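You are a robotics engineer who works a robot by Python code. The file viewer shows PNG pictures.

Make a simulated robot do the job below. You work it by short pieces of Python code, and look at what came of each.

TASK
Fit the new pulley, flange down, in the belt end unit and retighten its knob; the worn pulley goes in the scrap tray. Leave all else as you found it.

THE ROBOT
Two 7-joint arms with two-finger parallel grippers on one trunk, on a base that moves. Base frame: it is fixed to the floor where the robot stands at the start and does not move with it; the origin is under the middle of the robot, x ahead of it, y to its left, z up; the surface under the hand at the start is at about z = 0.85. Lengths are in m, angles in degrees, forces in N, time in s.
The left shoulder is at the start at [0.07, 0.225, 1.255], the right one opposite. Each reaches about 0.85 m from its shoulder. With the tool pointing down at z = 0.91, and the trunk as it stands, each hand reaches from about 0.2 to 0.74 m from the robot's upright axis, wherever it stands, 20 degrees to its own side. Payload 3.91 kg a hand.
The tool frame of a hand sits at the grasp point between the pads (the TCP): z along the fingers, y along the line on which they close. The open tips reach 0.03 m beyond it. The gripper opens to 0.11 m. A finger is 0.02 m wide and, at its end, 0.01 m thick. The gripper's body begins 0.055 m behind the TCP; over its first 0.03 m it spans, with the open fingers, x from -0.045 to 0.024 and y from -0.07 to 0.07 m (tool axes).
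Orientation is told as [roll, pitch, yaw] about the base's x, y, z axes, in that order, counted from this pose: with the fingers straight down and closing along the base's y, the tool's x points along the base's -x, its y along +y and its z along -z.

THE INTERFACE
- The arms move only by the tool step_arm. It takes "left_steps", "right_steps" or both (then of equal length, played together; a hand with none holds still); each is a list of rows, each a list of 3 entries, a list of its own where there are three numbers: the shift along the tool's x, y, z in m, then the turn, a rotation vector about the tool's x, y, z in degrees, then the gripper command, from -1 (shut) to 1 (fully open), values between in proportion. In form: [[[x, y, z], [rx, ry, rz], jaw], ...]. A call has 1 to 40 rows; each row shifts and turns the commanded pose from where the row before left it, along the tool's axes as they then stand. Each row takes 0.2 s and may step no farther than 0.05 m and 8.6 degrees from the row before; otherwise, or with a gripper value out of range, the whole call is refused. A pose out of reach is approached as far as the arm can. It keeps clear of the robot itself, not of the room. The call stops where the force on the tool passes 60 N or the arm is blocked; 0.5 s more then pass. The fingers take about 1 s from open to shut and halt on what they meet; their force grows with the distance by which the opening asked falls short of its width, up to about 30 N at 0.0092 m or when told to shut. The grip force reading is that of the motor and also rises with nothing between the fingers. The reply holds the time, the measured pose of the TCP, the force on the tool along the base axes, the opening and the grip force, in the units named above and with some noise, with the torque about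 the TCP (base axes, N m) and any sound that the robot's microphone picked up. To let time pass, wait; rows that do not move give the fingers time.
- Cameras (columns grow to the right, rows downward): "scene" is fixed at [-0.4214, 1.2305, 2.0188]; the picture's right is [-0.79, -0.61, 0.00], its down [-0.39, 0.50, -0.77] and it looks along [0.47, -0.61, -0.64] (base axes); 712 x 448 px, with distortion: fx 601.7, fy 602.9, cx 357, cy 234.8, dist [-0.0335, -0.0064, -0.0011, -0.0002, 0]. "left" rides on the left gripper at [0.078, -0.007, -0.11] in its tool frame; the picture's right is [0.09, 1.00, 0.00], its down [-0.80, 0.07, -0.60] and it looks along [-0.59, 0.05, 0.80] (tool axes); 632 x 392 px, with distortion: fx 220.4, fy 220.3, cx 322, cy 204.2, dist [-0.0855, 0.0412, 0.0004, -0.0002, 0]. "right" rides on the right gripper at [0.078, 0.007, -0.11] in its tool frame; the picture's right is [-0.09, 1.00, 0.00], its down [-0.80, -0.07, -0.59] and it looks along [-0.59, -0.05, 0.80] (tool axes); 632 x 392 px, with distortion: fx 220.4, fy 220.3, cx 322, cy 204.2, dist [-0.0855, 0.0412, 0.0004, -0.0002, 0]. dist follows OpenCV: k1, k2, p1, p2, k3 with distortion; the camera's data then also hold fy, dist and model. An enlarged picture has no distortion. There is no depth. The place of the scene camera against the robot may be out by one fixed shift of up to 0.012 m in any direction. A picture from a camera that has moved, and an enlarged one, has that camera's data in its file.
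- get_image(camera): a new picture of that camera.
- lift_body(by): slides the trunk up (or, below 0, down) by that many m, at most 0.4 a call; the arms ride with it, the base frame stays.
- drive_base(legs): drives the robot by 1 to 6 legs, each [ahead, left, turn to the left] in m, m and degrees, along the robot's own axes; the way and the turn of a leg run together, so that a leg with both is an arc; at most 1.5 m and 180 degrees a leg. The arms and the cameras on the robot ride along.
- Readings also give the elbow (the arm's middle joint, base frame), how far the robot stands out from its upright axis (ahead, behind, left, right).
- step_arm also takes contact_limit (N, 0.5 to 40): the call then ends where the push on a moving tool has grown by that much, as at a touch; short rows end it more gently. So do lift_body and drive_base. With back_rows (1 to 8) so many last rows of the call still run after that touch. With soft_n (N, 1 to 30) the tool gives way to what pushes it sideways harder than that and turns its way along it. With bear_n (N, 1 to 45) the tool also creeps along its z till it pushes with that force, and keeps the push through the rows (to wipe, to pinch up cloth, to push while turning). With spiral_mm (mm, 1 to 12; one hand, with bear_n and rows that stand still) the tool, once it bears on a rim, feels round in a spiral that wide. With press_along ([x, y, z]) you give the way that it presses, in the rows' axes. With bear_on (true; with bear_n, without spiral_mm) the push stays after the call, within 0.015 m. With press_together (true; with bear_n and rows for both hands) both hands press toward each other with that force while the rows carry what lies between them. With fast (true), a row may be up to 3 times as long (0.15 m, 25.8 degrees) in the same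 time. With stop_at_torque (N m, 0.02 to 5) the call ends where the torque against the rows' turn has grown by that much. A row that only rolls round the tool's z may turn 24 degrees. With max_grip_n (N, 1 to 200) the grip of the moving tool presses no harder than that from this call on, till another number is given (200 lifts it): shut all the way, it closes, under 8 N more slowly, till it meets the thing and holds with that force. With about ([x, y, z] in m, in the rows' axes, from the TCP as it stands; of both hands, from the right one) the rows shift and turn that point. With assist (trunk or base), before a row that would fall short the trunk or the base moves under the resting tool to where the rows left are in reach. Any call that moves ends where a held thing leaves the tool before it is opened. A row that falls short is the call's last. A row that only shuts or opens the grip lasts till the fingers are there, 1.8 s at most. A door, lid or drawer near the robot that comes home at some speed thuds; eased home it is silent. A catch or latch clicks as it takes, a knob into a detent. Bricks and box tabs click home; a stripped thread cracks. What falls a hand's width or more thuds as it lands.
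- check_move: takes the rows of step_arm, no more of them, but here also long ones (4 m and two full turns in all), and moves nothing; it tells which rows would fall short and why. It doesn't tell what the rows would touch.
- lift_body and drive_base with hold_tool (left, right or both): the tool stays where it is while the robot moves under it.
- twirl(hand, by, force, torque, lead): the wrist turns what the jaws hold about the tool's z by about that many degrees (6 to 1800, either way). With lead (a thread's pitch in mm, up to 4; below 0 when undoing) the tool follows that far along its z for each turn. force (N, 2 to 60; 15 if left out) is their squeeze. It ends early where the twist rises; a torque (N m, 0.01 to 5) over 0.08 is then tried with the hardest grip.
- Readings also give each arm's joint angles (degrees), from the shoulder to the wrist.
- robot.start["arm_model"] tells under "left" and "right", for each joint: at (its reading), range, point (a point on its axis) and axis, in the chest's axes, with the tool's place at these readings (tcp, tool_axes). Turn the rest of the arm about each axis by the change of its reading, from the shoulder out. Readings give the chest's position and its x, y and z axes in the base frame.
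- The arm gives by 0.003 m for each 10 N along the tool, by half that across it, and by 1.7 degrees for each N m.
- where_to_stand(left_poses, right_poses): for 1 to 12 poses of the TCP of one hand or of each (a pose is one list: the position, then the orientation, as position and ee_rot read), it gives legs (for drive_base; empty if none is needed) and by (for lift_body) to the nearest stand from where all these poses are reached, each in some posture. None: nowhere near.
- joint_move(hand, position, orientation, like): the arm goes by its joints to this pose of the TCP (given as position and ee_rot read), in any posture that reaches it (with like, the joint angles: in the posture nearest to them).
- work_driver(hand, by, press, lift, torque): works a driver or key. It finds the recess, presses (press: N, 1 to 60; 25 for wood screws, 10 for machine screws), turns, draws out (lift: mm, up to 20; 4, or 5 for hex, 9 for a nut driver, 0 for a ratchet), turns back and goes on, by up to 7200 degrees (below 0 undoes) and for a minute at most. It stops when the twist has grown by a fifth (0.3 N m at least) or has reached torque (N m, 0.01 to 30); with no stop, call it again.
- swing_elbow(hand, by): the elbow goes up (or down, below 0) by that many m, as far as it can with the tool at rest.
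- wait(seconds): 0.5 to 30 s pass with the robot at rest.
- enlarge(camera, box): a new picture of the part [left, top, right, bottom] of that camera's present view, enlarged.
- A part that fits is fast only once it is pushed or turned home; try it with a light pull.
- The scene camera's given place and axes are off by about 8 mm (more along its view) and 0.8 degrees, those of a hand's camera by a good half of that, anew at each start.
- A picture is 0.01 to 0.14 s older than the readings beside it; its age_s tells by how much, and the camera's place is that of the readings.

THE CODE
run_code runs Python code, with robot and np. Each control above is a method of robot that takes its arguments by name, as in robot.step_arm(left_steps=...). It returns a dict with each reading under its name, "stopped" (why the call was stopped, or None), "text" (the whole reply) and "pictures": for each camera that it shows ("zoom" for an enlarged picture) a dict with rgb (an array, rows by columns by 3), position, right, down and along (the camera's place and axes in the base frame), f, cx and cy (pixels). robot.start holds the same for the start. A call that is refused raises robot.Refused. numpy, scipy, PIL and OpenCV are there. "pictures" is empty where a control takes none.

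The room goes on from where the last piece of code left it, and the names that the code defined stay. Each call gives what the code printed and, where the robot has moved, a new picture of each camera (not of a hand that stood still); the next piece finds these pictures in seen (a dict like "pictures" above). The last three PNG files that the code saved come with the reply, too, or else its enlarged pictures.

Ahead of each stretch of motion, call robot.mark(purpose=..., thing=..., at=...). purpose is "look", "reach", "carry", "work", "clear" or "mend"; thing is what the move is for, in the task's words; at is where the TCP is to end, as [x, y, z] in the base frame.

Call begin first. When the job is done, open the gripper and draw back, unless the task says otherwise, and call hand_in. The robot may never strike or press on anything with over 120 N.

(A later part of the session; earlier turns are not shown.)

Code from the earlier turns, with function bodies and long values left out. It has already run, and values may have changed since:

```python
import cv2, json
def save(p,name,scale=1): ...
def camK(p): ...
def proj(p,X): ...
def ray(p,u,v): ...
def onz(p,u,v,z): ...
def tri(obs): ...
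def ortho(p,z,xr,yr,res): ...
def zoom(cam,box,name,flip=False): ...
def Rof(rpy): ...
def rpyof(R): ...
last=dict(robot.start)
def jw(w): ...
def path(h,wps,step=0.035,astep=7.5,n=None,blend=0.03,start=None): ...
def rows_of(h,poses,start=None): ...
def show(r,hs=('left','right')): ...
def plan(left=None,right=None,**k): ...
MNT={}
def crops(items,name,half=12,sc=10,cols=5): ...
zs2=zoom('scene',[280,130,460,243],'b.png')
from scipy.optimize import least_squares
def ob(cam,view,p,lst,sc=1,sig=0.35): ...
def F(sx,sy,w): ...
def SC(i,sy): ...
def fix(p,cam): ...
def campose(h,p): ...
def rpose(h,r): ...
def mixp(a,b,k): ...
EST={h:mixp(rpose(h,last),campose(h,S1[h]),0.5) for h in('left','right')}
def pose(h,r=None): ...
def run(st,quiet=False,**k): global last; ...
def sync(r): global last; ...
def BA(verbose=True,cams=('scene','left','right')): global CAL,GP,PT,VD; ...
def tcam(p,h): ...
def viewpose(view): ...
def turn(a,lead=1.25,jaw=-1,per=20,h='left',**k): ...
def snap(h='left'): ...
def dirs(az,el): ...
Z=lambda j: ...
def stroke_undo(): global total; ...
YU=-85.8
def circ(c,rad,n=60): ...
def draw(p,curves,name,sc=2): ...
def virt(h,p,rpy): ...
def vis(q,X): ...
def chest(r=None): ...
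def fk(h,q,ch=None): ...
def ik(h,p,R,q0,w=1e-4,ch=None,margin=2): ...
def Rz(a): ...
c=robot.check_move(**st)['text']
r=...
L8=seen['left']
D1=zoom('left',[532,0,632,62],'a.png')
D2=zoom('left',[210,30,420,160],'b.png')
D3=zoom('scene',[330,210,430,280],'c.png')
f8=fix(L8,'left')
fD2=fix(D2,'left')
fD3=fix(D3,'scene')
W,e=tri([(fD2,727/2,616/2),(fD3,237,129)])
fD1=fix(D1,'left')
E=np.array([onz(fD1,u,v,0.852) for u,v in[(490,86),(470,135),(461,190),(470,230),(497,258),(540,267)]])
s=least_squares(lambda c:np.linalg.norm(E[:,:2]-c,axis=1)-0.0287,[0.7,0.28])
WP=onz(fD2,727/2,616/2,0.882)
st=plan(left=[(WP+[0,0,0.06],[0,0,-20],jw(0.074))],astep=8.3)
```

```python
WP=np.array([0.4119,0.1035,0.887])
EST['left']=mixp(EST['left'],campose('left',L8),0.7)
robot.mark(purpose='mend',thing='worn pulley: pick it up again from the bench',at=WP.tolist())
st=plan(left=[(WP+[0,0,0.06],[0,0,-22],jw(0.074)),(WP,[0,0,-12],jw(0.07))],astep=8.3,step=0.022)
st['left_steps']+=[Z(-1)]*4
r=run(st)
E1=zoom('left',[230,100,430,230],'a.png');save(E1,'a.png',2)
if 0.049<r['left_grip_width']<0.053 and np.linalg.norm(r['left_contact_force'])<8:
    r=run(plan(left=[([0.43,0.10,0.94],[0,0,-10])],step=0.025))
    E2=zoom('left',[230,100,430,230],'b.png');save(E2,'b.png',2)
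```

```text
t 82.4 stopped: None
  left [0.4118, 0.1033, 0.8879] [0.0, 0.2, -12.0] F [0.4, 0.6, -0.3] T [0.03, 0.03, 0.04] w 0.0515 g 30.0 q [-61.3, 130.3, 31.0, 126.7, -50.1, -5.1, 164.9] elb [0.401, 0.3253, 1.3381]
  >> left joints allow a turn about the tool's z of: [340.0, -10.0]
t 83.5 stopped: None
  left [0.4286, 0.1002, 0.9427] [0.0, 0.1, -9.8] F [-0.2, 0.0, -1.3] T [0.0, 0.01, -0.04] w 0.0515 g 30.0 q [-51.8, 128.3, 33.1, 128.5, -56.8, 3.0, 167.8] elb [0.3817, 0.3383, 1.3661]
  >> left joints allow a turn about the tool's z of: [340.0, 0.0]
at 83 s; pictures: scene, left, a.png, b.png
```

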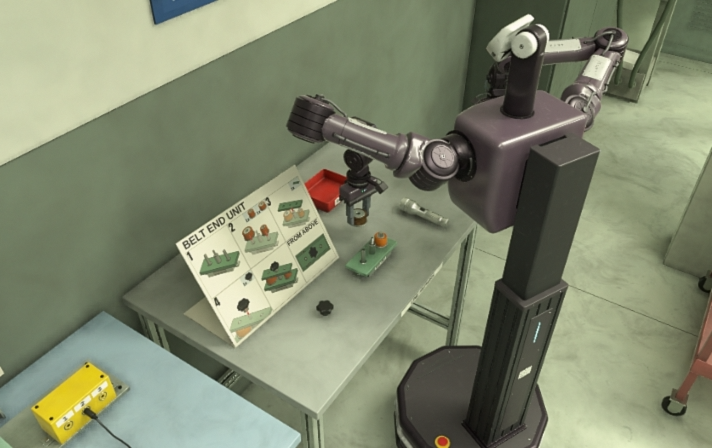

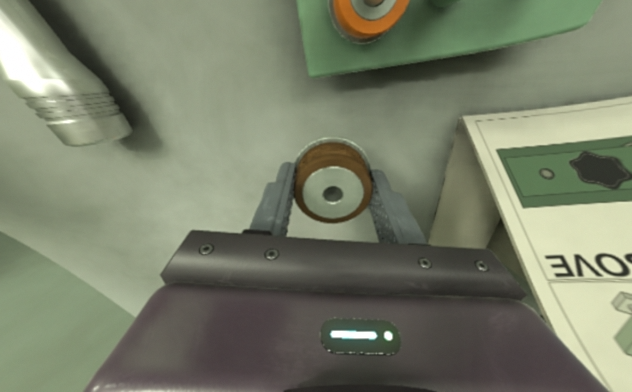

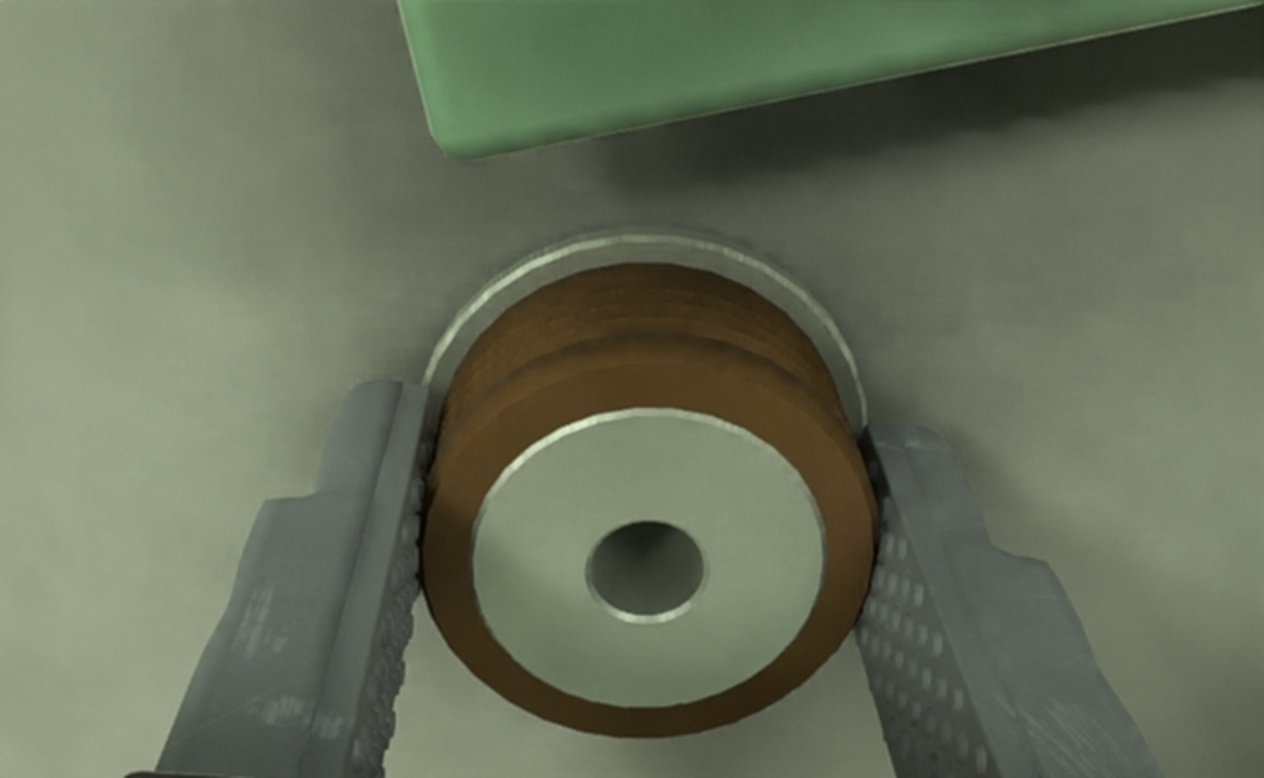

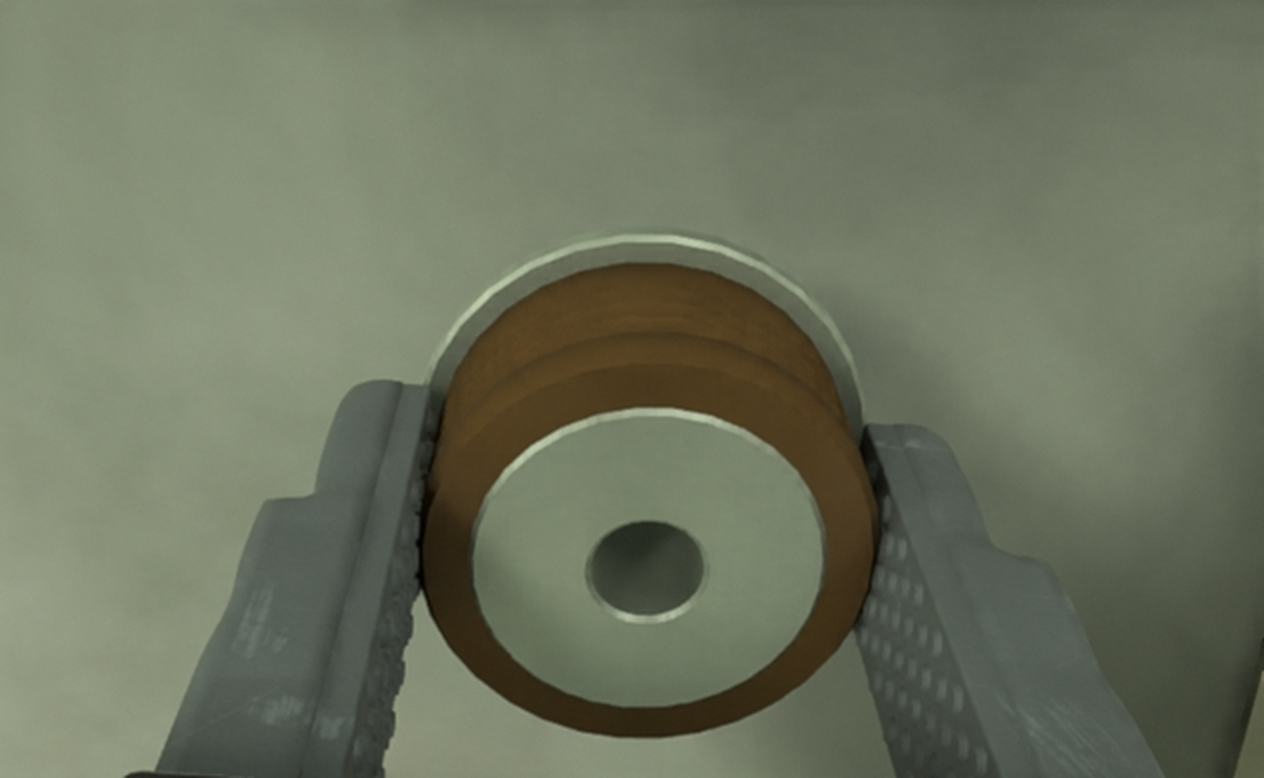

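```python
L9=seen['left'];S9=seen['scene']
BR=PT['cardBR'];BL=PT['cardBL'];TL=PT['cardTL'];TR=BR+TL-BL
print('TR',TR,proj(fix(zs2,'scene'),TR)*2)
e1=(BL-BR);l1=np.linalg.norm(e1);e1/=l1;e2=(TL-BL);e2-=e1*(e1@e2);l2=np.linalg.norm(e2);e2/=l2
def dcard(X):
    X=np.atleast_2d(X)-BR;a=np.clip(X@e1,0,l1);b=np.clip(X@e2,0,l2);return np.linalg.norm(X-a[:,None]*e1-b[:,None]*e2,axis=1)
def spheres(h,q,ch=None):
    p,R,P=fk(h,q,ch);S=[]
    seg=lambda a,b,r,n,nm:[(nm,a+(b-a)*t,r) for t in np.linspace(0,1,n)]
    S+=seg(P[1],P[3],0.06,6,'upper')+seg(P[3],P[4],0.045,12,'fore')+seg(P[4],P[5],0.05,3,'wrist')+seg(P[5],p-0.11*R[:,2],0.045,4,'flange')
    S+=[('cam',p+R@MNT[h][0],0.028)]
    S+=[('body',p+R@[x,y,z],0.005) for x in(-0.045,0.024) for y in(-0.07,0,0.07) for z in(-0.055,-0.1)]
    S+=[('tip',p+R@[0,y,0.03],0.012) for y in(-0.04,0.04)]+[('load',p+R@[0,0,0.02],0.035)]
    return S
def clear(h,q,ch=None):
    S=spheres(h,q,ch);d=dcard(np.array([s[1] for s in S]))-np.array([s[2] for s in S]);i=d.argmin();return round(float(d[i]),3),S[i][0]
ql=np.array(last['left_joint angles'])
zz=zoom('scene',[270,80,500,240],'a.png');fz=fix(zz,'scene');im=cv2.resize(zz['rgb'],None,fx=2,fy=2)
for nm,c,rad in spheres('left',ql):
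    uv=proj(fz,c)[0]*2;cv2.circle(im,(int(uv[0]),int(uv[1])),int(2*zz['f']*rad/((c-fz['position'])@fz['along'])),(255,0,255),1)
save(im,'a.png')
NP=np.array([0.6866,0.2749,0.887])
for (bx,by,hd,dz) in[(0,0,-21,0),(0,0,-35,0),(0,0,-45,0),(0.08,0.0,-35,0),(0.12,0.02,-35,0),(0.12,0.02,-35,0.05),(0.16,0.04,-40,0),(0.16,0.04,-40,0.05)]:
    ch=(np.array([bx,by,1.255+dz])+Rz(hd)@[0.003,0,0],Rz(hd));out=[]
    for q1 in(-60,-40,-20):
        q0=ql.copy();q0[0]=q1;q0[3]=90;q0[6]=100
        q,e=ik('left',NP,Rof([0,0,-10]),q0,ch=ch);out.append((q.round(0).astype(int).tolist(),round(float(e),3),clear('left',q,ch)))
    q,e=ik('left',np.array([0.63,0.0,0.89]),Rof([0,0,-10]),ql,ch=ch)
    print((bx,by,hd,dz),'tray',q.round(0),round(e,3),clear('left',q,ch));[print('    ',o) for o in out]
```

```text
TR [0.5573 0.2208 1.1145] [[114.7401 274.0498]]
(0, 0, -21, 0) tray [-64. 145.  34.  92. -42.  18. 157.] 0.075 (0.111, 'wrist')
     ([-64, 145, -2, 71, -15, 38, 148], 0.02, (0.025, 'wrist'))
     ([-64, 145, -2, 71, -15, 38, 148], 0.02, (0.025, 'wrist'))
     ([-64, 145, -2, 71, -15, 38, 148], 0.02, (0.025, 'wrist'))
(0, 0, -35, 0) tray [-64. 143.  20.  86. -38.  24. 163.] 0.0 (0.152, 'fore')
     ([-64, 109, 25, 67, -56, 23, 113], 0.0, (0.041, 'fore'))
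     ([-64, 109, 25, 67, -55, 23, 114], 0.0, (0.041, 'fore'))
     ([-62, 111, 21, 68, -53, 24, 115], 0.0, (0.041, 'fore'))
(0, 0, -45, 0) tray [-59. 120.  23.  92. -51.  14. 153.] 0.0 (0.134, 'fore')
     ([-21, 106, -29, 74, -44, 27, 119], 0.0, (0.045, 'fore'))
     ([-19, 104, -29, 73, -47, 26, 117], 0.0, (0.045, 'fore'))
     ([-16, 103, -29, 72, -50, 24, 115], 0.0, (0.044, 'fore'))
(0.08, 0.0, -35, 0) tray [-64. 132.  32. 103. -50.   9. 164.] 0.0 (0.13, 'fore')
     ([-23, 108, -19, 91, -47, 16, 123], 0.0, (0.059, 'fore'))
     ([-49, 86, 32, 86, -73, -1, 108], 0.0, (0.033, 'fore'))
     ([-18, 104, -19, 90, -53, 13, 120], 0.0, (0.056, 'fore'))
(0.12, 0.02, -35, 0) tray [-64. 133.  34. 109. -50.   6. 170.] 0.004 (0.132, 'fore')
     ([-62, 80, 46, 97, -75, -6, 113], 0.0, (0.032, 'fore'))
     ([-54, 79, 40, 96, -77, -8, 112], 0.0, (0.027, 'fore'))
     ([-14, 111, -29, 102, -43, 12, 129], 0.0, (0.068, 'fore'))
(0.12, 0.02, -35, 0.05) tray [-64. 139.  22. 107. -35.   6. 170.] 0.025 (0.153, 'fore')
     ([-63, 86, 35, 93, -62, -3, 114], 0.0, (0.058, 'fore'))
     ([-54, 85, 27, 93, -63, -5, 113], 0.0, (0.056, 'fore'))
     ([-26, 102, -18, 96, -45, 7, 125], 0.0, (0.073, 'fore'))
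(0.16, 0.04, -40, 0) tray [-64. 122.  36. 117. -54.  -1. 170.] 0.021 (0.12, 'upper')
     ([-64, 65, 54, 108, -82, -14, 115], 0.0, (0.016, 'fore'))
     ([-13, 124, -46, 114, -24, 11, 140], 0.0, (0.074, 'wrist'))
     ([-9, 121, -48, 114, -28, 10, 138], 0.0, (0.075, 'wrist'))
(0.16, 0.04, -40, 0.05) tray [-64. 128.  24. 115. -40.  -1. 170.] 0.032 (0.149, 'fore')
     ([-64, 68, 43, 103, -70, -14, 112], 0.0, (0.044, 'fore'))
     ([-64, 68, 43, 103, -70, -14, 112], 0.0, (0.044, 'fore'))
     ([-20, 114, -41, 109, -26, 6, 137], 0.0, (0.077, 'cam'))
at 83 s; pictures: a.png
```

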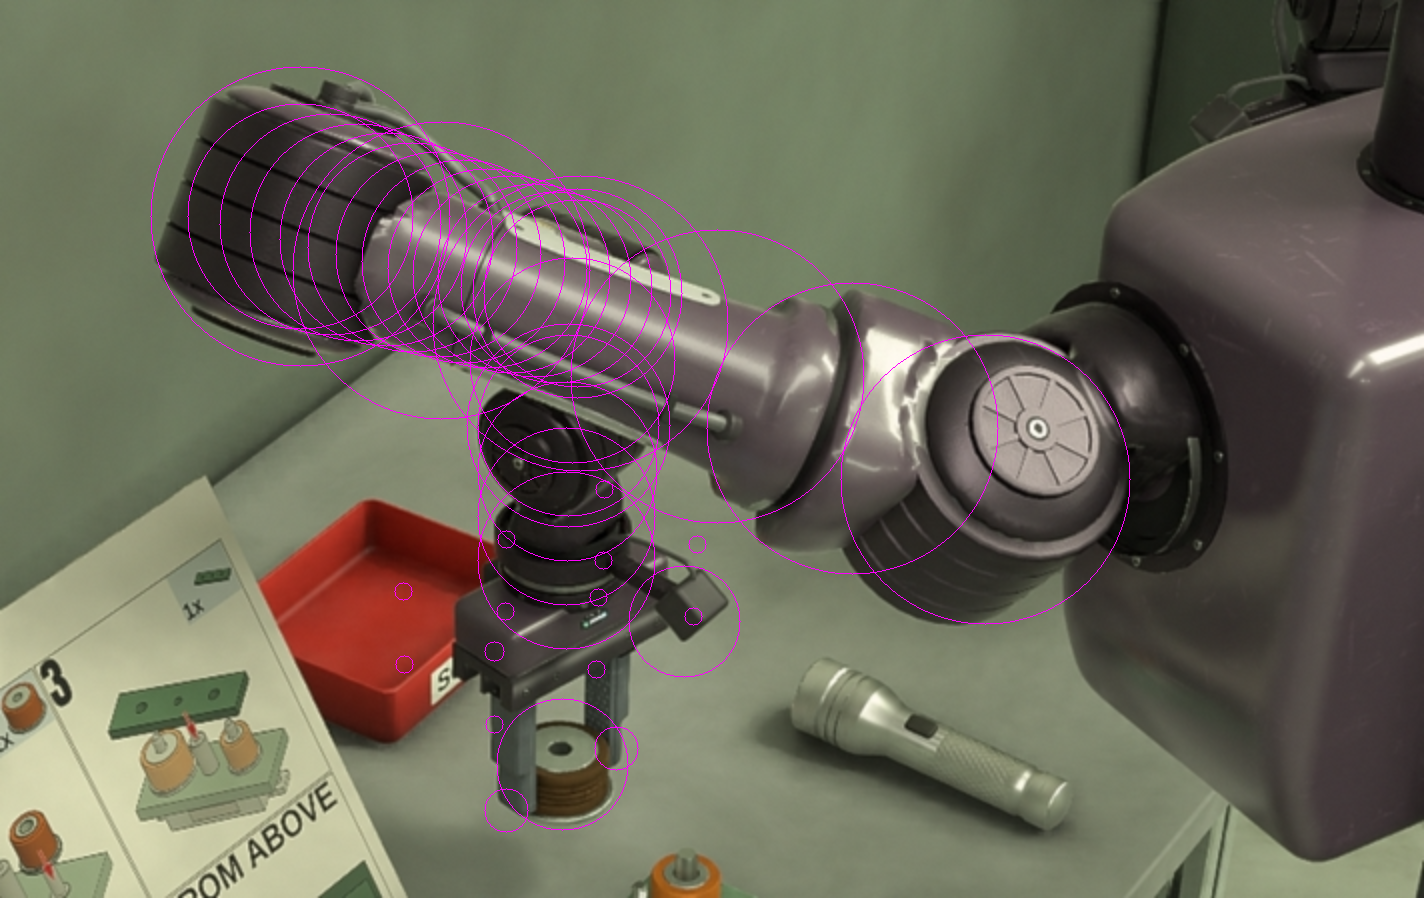

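```python
robot.mark(purpose='carry',thing='worn pulley to the scrap tray',at=[0.635,0.0,0.89])
r=sync(robot.drive_base(legs=[[0,0,-20.6]]));print(r['robot x, y, heading'])
st=plan(left=[([0.55,-0.025,0.975],[0,0,-15]),([0.635,0.0,0.965],[0,0,-5])])
c=robot.check_move(**plan(left=[([0.55,-0.025,0.975],[0,0,-15]),([0.635,0.0,0.965],[0,0,-5]),([0.635,0.0,0.885],[0,0,-5])]))['text'];print(c)
if c.startswith('every') and not r['stopped']:
    r=run(st)
```

```text
t 85.1 stopped: None
  left [0.4373, -0.0534, 0.9401] [0.0, 0.1, -30.0] F [-0.2, 0.2, -1.9] T [-0.01, -0.03, 0.0] w 0.0515 g 29.8 q [-51.9, 128.3, 33.0, 128.5, -56.7, 3.0, 167.7] elb [0.4757, 0.1853, 1.3615]
  right [0.1107, -0.4325, 1.0577] [0.0, 0.2, -127.5] F [0.2, 0.6, -1.1] T [0.01, -0.02, -0.02] w 0.0476 g 30.3 q [133.3, 61.8, -124.4, 130.4, -81.0, 17.6, -119.9] elb [-0.1767, -0.4867, 1.3571]
[-0.0002, -0.0031, -41.3]
every row is in reach
t 87.1 stopped: None
  left [0.6351, 0.0011, 0.9682] [0.0, -0.3, -5.0] F [-0.5, 0.2, -0.9] T [-0.02, -0.01, -0.04] w 0.0515 g 30.1 q [-48.8, 123.3, 26.2, 94.5, -60.7, 18.8, 157.1] elb [0.4714, 0.2116, 1.357]
  >> left joints allow a turn about the tool's z of: [340.0, -20.0]
at 87 s; pictures: scene, right, left
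```

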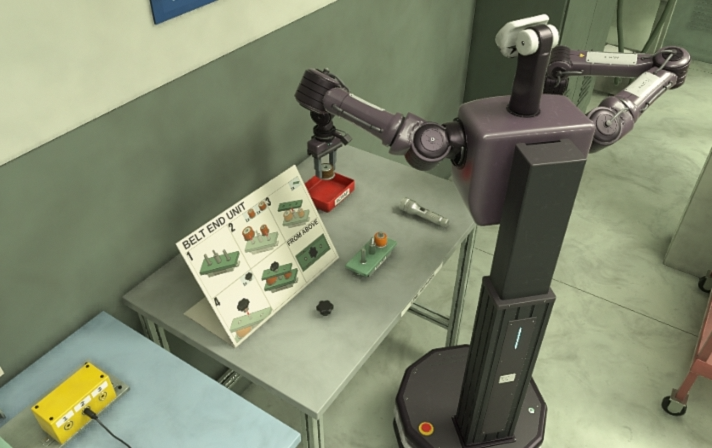

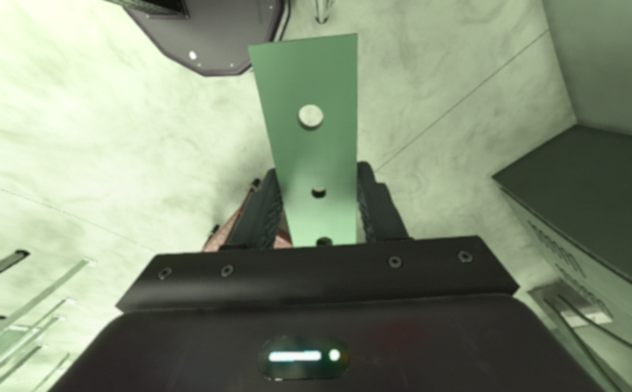

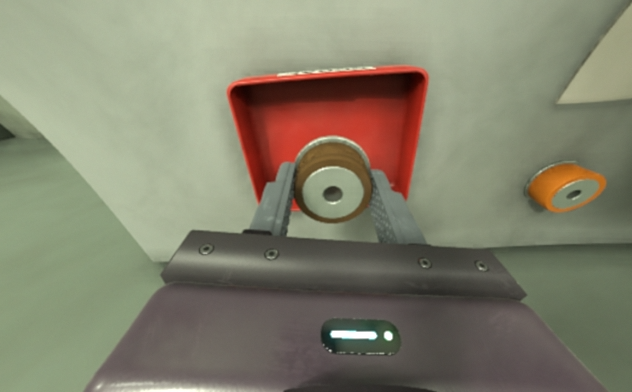

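```python
L10=seen['left']
G1=zoom('left',[510,150,625,222],'a.png')
draw(fix(G1,'left'),[circ([0.6866,0.2749,0.880],0.0255),circ([0.6866,0.2749,0.853],0.0287),np.array([0.6866,0.2749,0.880])],'a.png')
r=run(plan(left=[([0.637,0.0,0.899],[0,0,-5])],step=0.025))
r=run({'left_steps':[[[0,0,0.002],[0,0,0],-1]]*8},contact_limit=3)
zoom('scene',[290,150,380,220],'b.png')
```

```text
t 88.1 stopped: None
  left [0.6381, -0.001, 0.8943] [0.0, 0.1, -5.0] F [-0.1, -0.1, -1.4] T [0.02, -0.05, -0.02] w 0.0515 g 30.1 q [-61.6, 125.7, 27.2, 90.2, -50.8, 15.8, 158.9] elb [0.4852, 0.1898, 1.3267]
  >> left joints allow a turn about the tool's z of: [350.0, -10.0]
t 89.4 stopped: stopped in row 4 (left hand): the force on the tool changed by as much as was asked; the commanded pose now lies on the row's line, as far along as the tool got
  left [0.637, -0.0018, 0.8915] [0.0, 0.1, -5.0] F [-0.8, 0.7, -0.3] T [-0.04, -0.03, -0.02] w 0.0515 g 30.0 q [-62.2, 125.8, 27.3, 89.9, -50.3, 15.7, 159.0] elb [0.4858, 0.1871, 1.3238]
  >> left joints allow a turn about the tool's z of: [350.0, -10.0]
  >> stopped in row 4 (left hand): the force on the tool changed by as much as was asked; the commanded pose now lies on the row's line, as far along as the tool got
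at 89 s; pictures: scene, left, a.png, b.png
```

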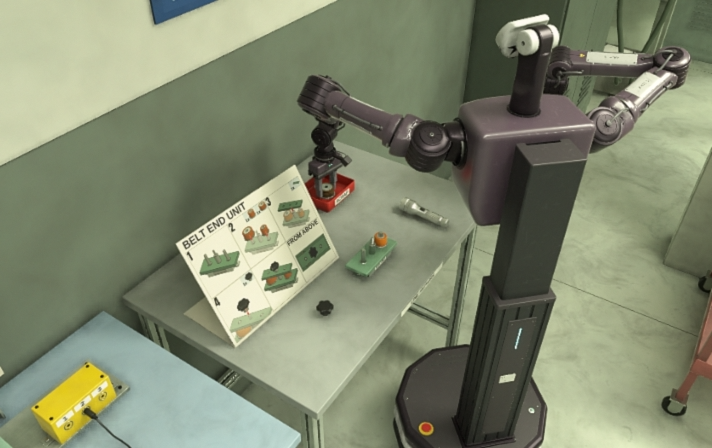

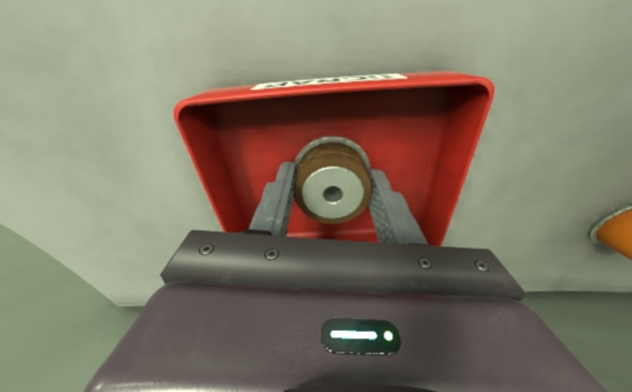

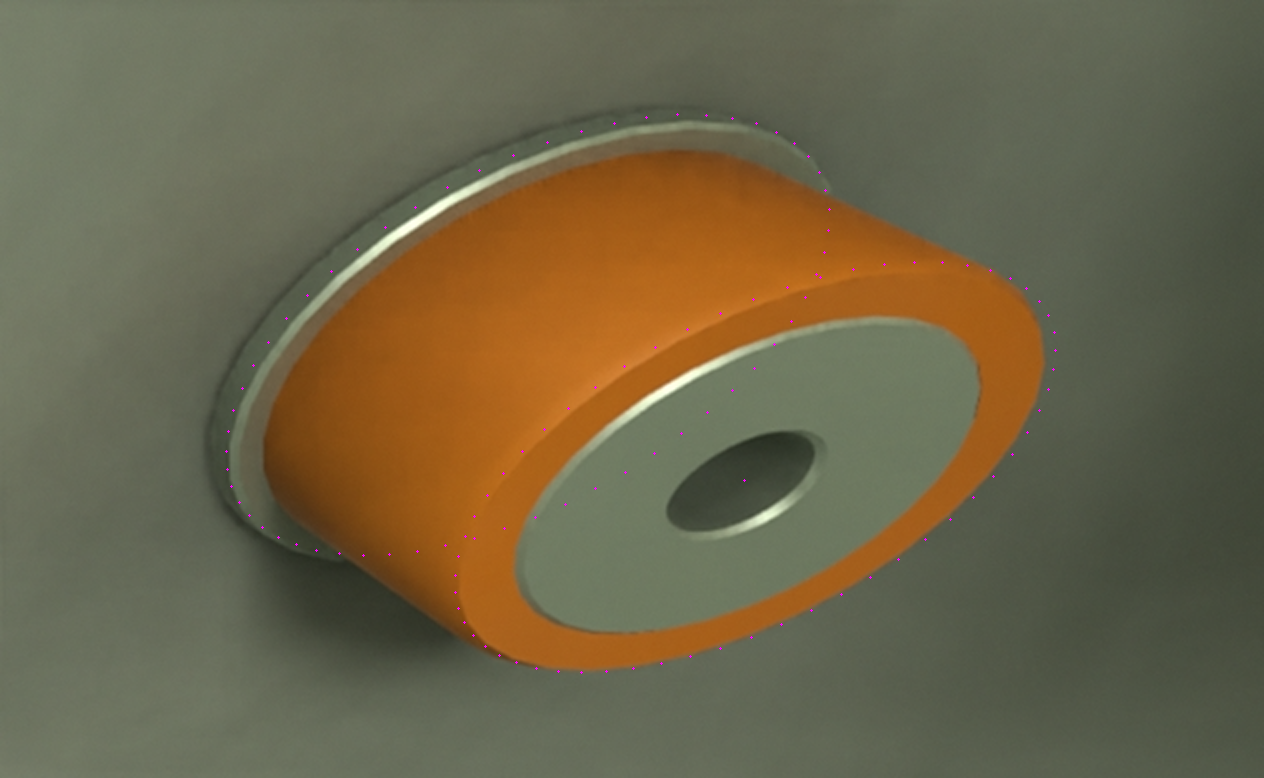

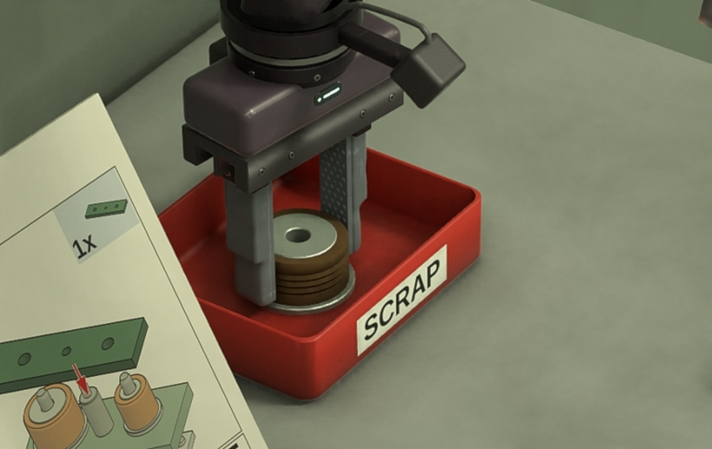

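```python
def simclear(h,wps,**k):
    q=np.array(last[h+'_joint angles']);out=[]
    for p,R,j in path(h,wps,**k):
        q,e=ik(h,p,R,q,margin=0);out.append(clear(h,q))
    return out,q.round(0)
w1=[([0.638,0.0,0.95],[0,0,-12],jw(0.072)),([0.69,0.14,0.945],[0,0,-46],jw(0.074))]
w2=[([0.6866,0.2749,0.94],[0,0,-75]),([0.6866,0.2749,0.887],[0,0,-75])]
print(simclear('left',w1+w2));c=robot.check_move(**plan(left=w1+w2))['text'];print(c)
robot.mark(purpose='clear',thing='worn pulley',at=[0.638,0.0,0.95])
r=run({'left_steps':[Z(jw(0.07))]})
if c.startswith('every'):
    robot.mark(purpose='reach',thing='new pulley',at=[0.6866,0.2749,0.887])
    r=run(plan(left=w1,blend=0.02,step=0.03))
    print(clear('left',last['left_joint angles']),simclear('left',w2))
```

```text
([(0.152, 'fore'), (0.157, 'fore'), (0.139, 'cam'), (0.107, 'cam'), (0.082, 'cam'), (0.069, 'cam'), (0.069, 'cam'), (0.076, 'cam'), (0.078, 'wrist'), (0.076, 'wrist'), (0.066, 'fore'), (0.044, 'fore')], array([-36., 111., -17.,  74., -38.,  30.,  59.]))
every row is in reach
t 90.4 stopped: None
  left [0.6365, -0.0023, 0.8915] [0.0, 0.1, -5.0] F [-0.6, 0.3, -0.3] T [-0.01, -0.02, -0.01] w 0.0705 g 0.1 q [-62.3, 125.8, 27.3, 89.9, -50.3, 15.7, 159.0] elb [0.4858, 0.1871, 1.3238]
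  >> left joints allow a turn about the tool's z of: [350.0, -10.0]
t 92.4 stopped: None
  left [0.6895, 0.1414, 0.9442] [0.0, 0.0, -46.1] F [-0.5, -0.4, 0.4] T [0.01, -0.03, 0.01] w 0.0734 g 0.0 q [-38.1, 116.0, 3.6, 84.0, -54.3, 23.6, 97.0] elb [0.4508, 0.2586, 1.3465]
  >> left joints allow a turn about the tool's z of: [300.0, -80.0]
(0.063, 'cam') ([(0.071, 'cam'), (0.078, 'cam'), (0.078, 'wrist'), (0.076, 'wrist'), (0.064, 'fore'), (0.045, 'fore')], array([-37., 110., -15.,  74., -40.,  29.,  58.]))
at 92 s; pictures: scene, left
```

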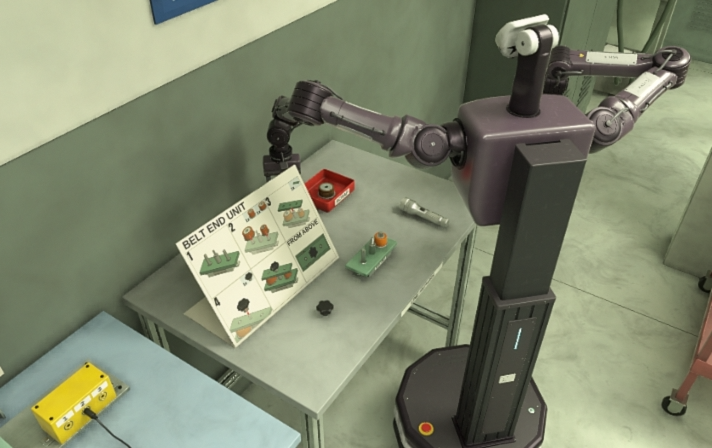

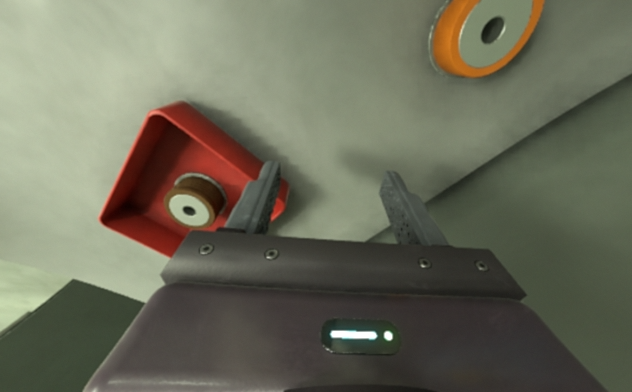

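```python
L11=seen['left'];f=fix(L11,'left');print(onz(f,492.5,30.5,0.880),'wall',onz(f,600,90,0.85),onz(f,440,195,0.85))
r=run(plan(left=[([0.6866,0.2749,0.935],[0,0,-75])],step=0.03))
print(clear('left',last['left_joint angles']),simclear('left',w2[1:]))
G2=zoom('left',[230,100,430,230],'a.png')
draw(fix(G2,'left'),[circ([0.6866,0.2749,0.880],0.0255),np.array([0.6866,0.2749,0.880])],'a.png')
```

```text
[0.6878 0.2761 0.88  ] wall [0.7993 0.344  0.85  ] [0.8145 0.1998 0.85  ]
t 93.9 stopped: None
  left [0.6872, 0.2755, 0.9351] [-0.1, 0.0, -75.1] F [-0.3, -0.3, 0.5] T [0.02, 0.03, 0.0] w 0.0734 g 0.0 q [-20.6, 113.0, -25.4, 78.1, -46.4, 30.0, 55.7] elb [0.4271, 0.2952, 1.3541]
  >> left joints allow a turn about the tool's z of: [290.0, -130.0]
(0.073, 'wrist') ([(0.06, 'fore'), (0.045, 'fore')], array([-37., 109., -14.,  73., -42.,  28.,  57.]))
at 94 s; pictures: scene, left, a.png
```

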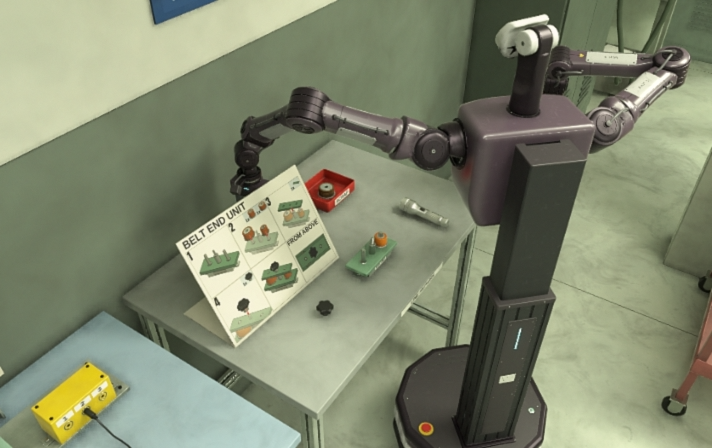

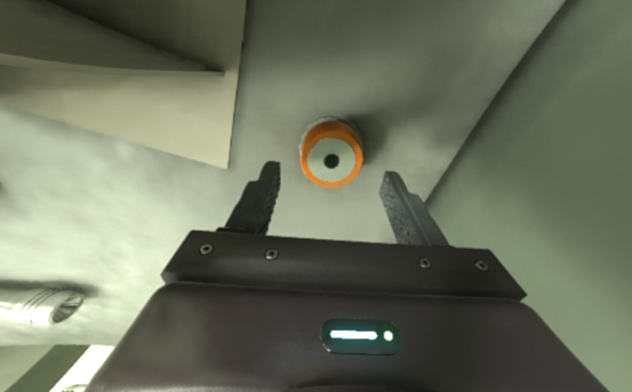

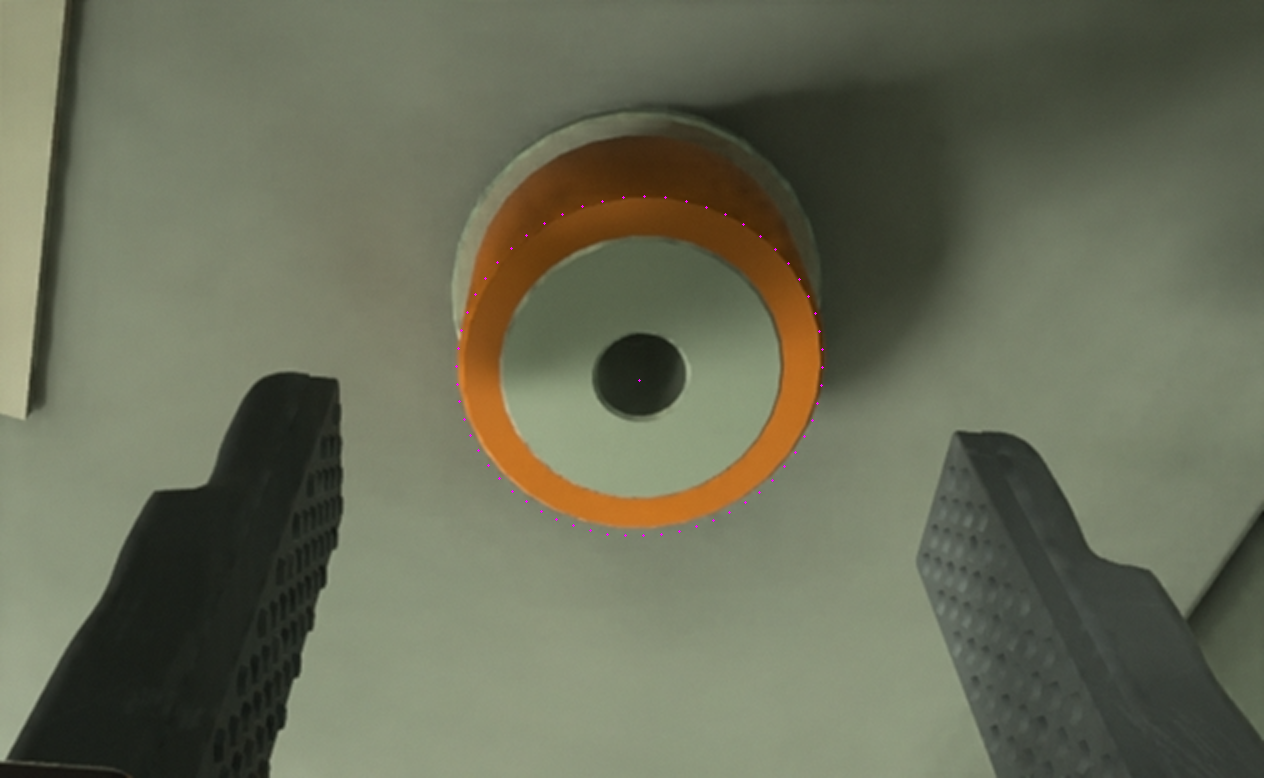

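```python
L12=seen['left'];EST['left']=mixp(EST['left'],campose('left',L12),0.5)
print(onz(tcam(G2,'left'),641/2,377/2,0.055))
off=onz(tcam(G2,'left'),641/2,377/2,0.055);p,R=pose('left');NP=p+R@off;NP[2]=0.887;print(NP)
st=plan(left=[(NP,[0,0,-75],jw(0.066))],step=0.018);st['left_steps']+=[Z(-1)]*3
r=run(st);print(clear('left',last['left_joint angles']))
G3=zoom('left',[230,100,430,230],'a.png');save(G3,'a.png',2)
HD=last['robot x, y, heading'][2];Q=Rz(HD)@np.array([0.325,0.216,1.0])
w3=[([0.687,0.27,0.955],[0,0,-76]),([0.68,0.06,0.965],[0,0,-92]),([0.55,0.0,0.98],[0,0,-108]),(Q,[0,0,YU+HD])]
print(simclear('left',w3));print(robot.check_move(**plan(left=w3))['text'])
```

```text
[0.0016 0.0009 0.055 ]
[0.6871 0.276  0.887 ]
t 96.8 stopped: None
  left [0.6876, 0.2767, 0.8877] [-0.1, 0.2, -74.6] F [0.2, -0.4, 0.2] T [0.02, -0.01, 0.0] w 0.0512 g 29.7 q [-32.8, 108.4, -16.2, 74.4, -43.6, 27.0, 55.9] elb [0.439, 0.2937, 1.3201]
  >> left joints allow a turn about the tool's z of: [280.0, -130.0]
(0.045, 'fore')
([(0.068, 'fore'), (0.077, 'body'), (0.072, 'body'), (0.071, 'body'), (0.079, 'body'), (0.094, 'cam'), (0.105, 'cam'), (0.114, 'cam'), (0.11, 'cam'), (0.106, 'cam'), (0.108, 'cam'), (0.116, 'cam'), (0.127, 'cam'), (0.142, 'cam'), (0.161, 'cam'), (0.182, 'cam'), (0.205, 'cam')], array([-32., 140.,  25., 140., -47.,  13.,  85.]))
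every row is in reach
at 97 s; pictures: scene, left, a.png
```

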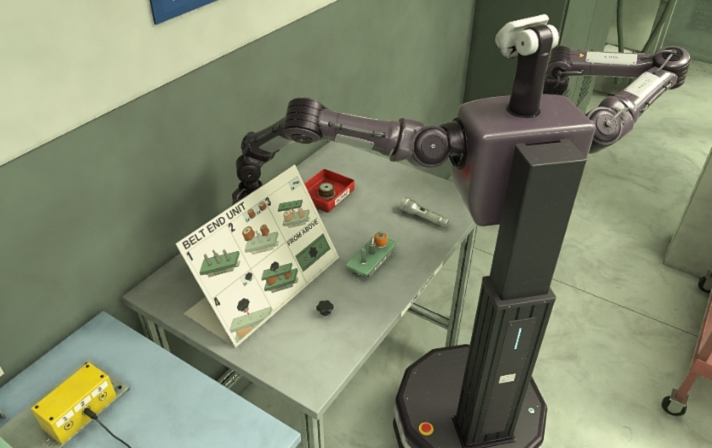

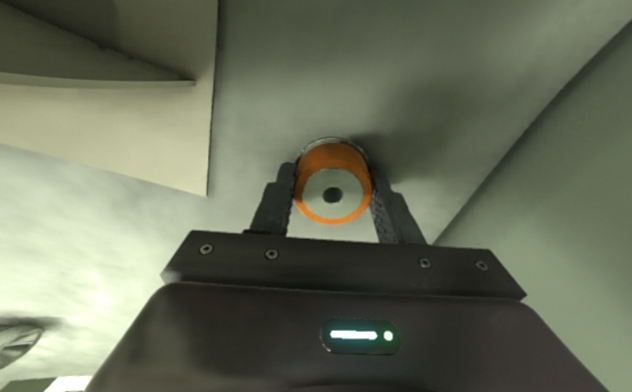

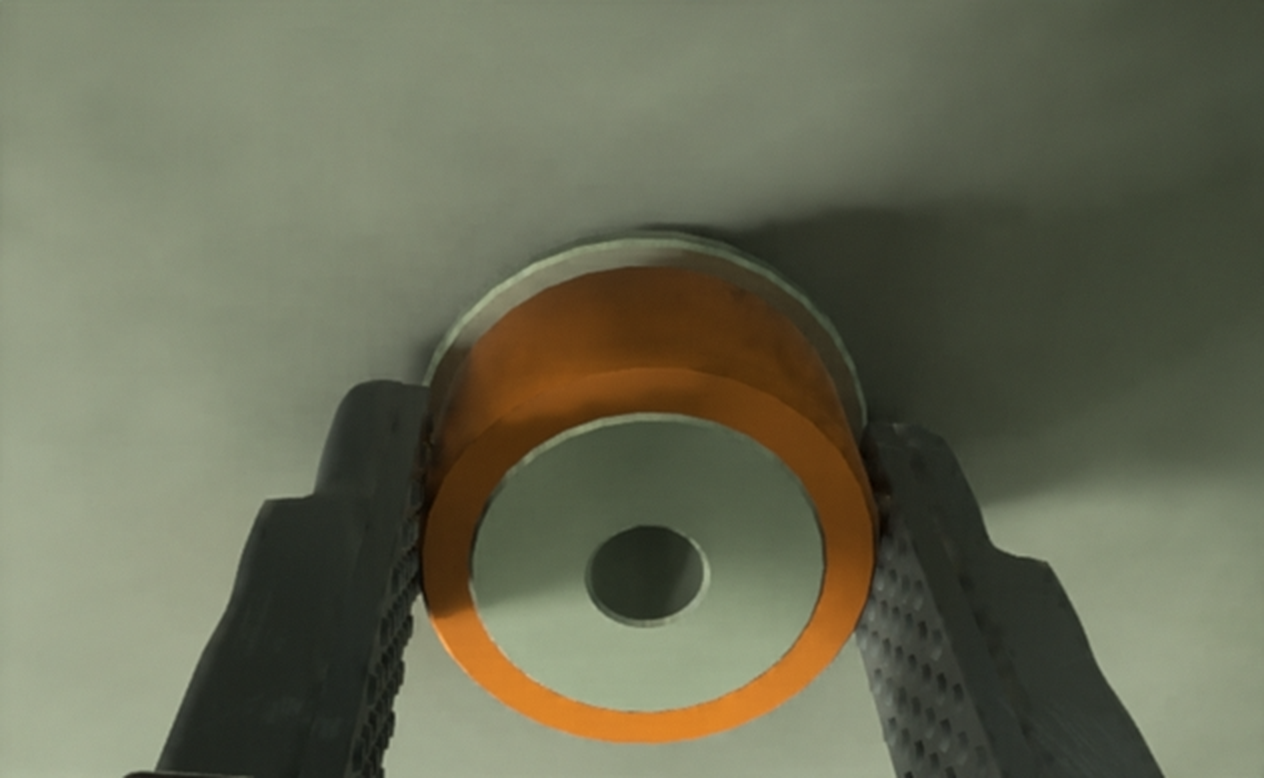

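```python
robot.mark(purpose='carry',thing='new pulley to its shaft in the belt end unit',at=[0.3208,0.2159,0.922])
r=run(plan(left=w3,blend=0.05,step=0.038))
if not r['stopped']:
    r=sync(robot.drive_base(legs=[[0,0,41.6]]));print(r['robot x, y, heading'])
    H1=zoom('left',[230,100,430,230],'a.png');save(H1,'a.png',2)
    H1b=zoom('left',[260,75,420,174],'b.png');save(H1b,'b.png',2)
    H1s=zoom('scene',[335,205,425,275],'c.png')
```

```text
t 101.0 stopped: None
  left [0.3858, -0.0533, 1.0014] [-0.1, 0.0, -127.0] F [-0.7, 0.3, -2.0] T [0.01, 0.01, 0.02] w 0.0512 g 30.0 q [-36.2, 133.4, 32.0, 140.5, -55.9, 11.8, 83.9] elb [0.4469, 0.1854, 1.4184]
  >> left joints allow a turn about the tool's z of: [250.0, -90.0]
t 103.5 stopped: None
  left [0.3284, 0.2107, 1.0006] [-0.2, 0.1, -86.3] F [0.9, 0.2, -1.6] T [0.01, 0.01, 0.0] w 0.0512 g 29.6 q [-36.2, 133.4, 32.1, 140.5, -55.9, 11.8, 83.9] elb [0.2177, 0.4305, 1.4156]
  right [0.3659, -0.2577, 1.0565] [0.1, 0.3, -86.9] F [0.0, 0.5, -0.8] T [0.02, 0.04, -0.02] w 0.0476 g 30.2 q [133.3, 61.8, -124.4, 130.4, -81.0, 17.5, -119.9] elb [0.1842, -0.484, 1.3538]
[-0.001, -0.0009, -1.0]
at 103 s; pictures: scene, right, left, a.png, b.png, c.png
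```

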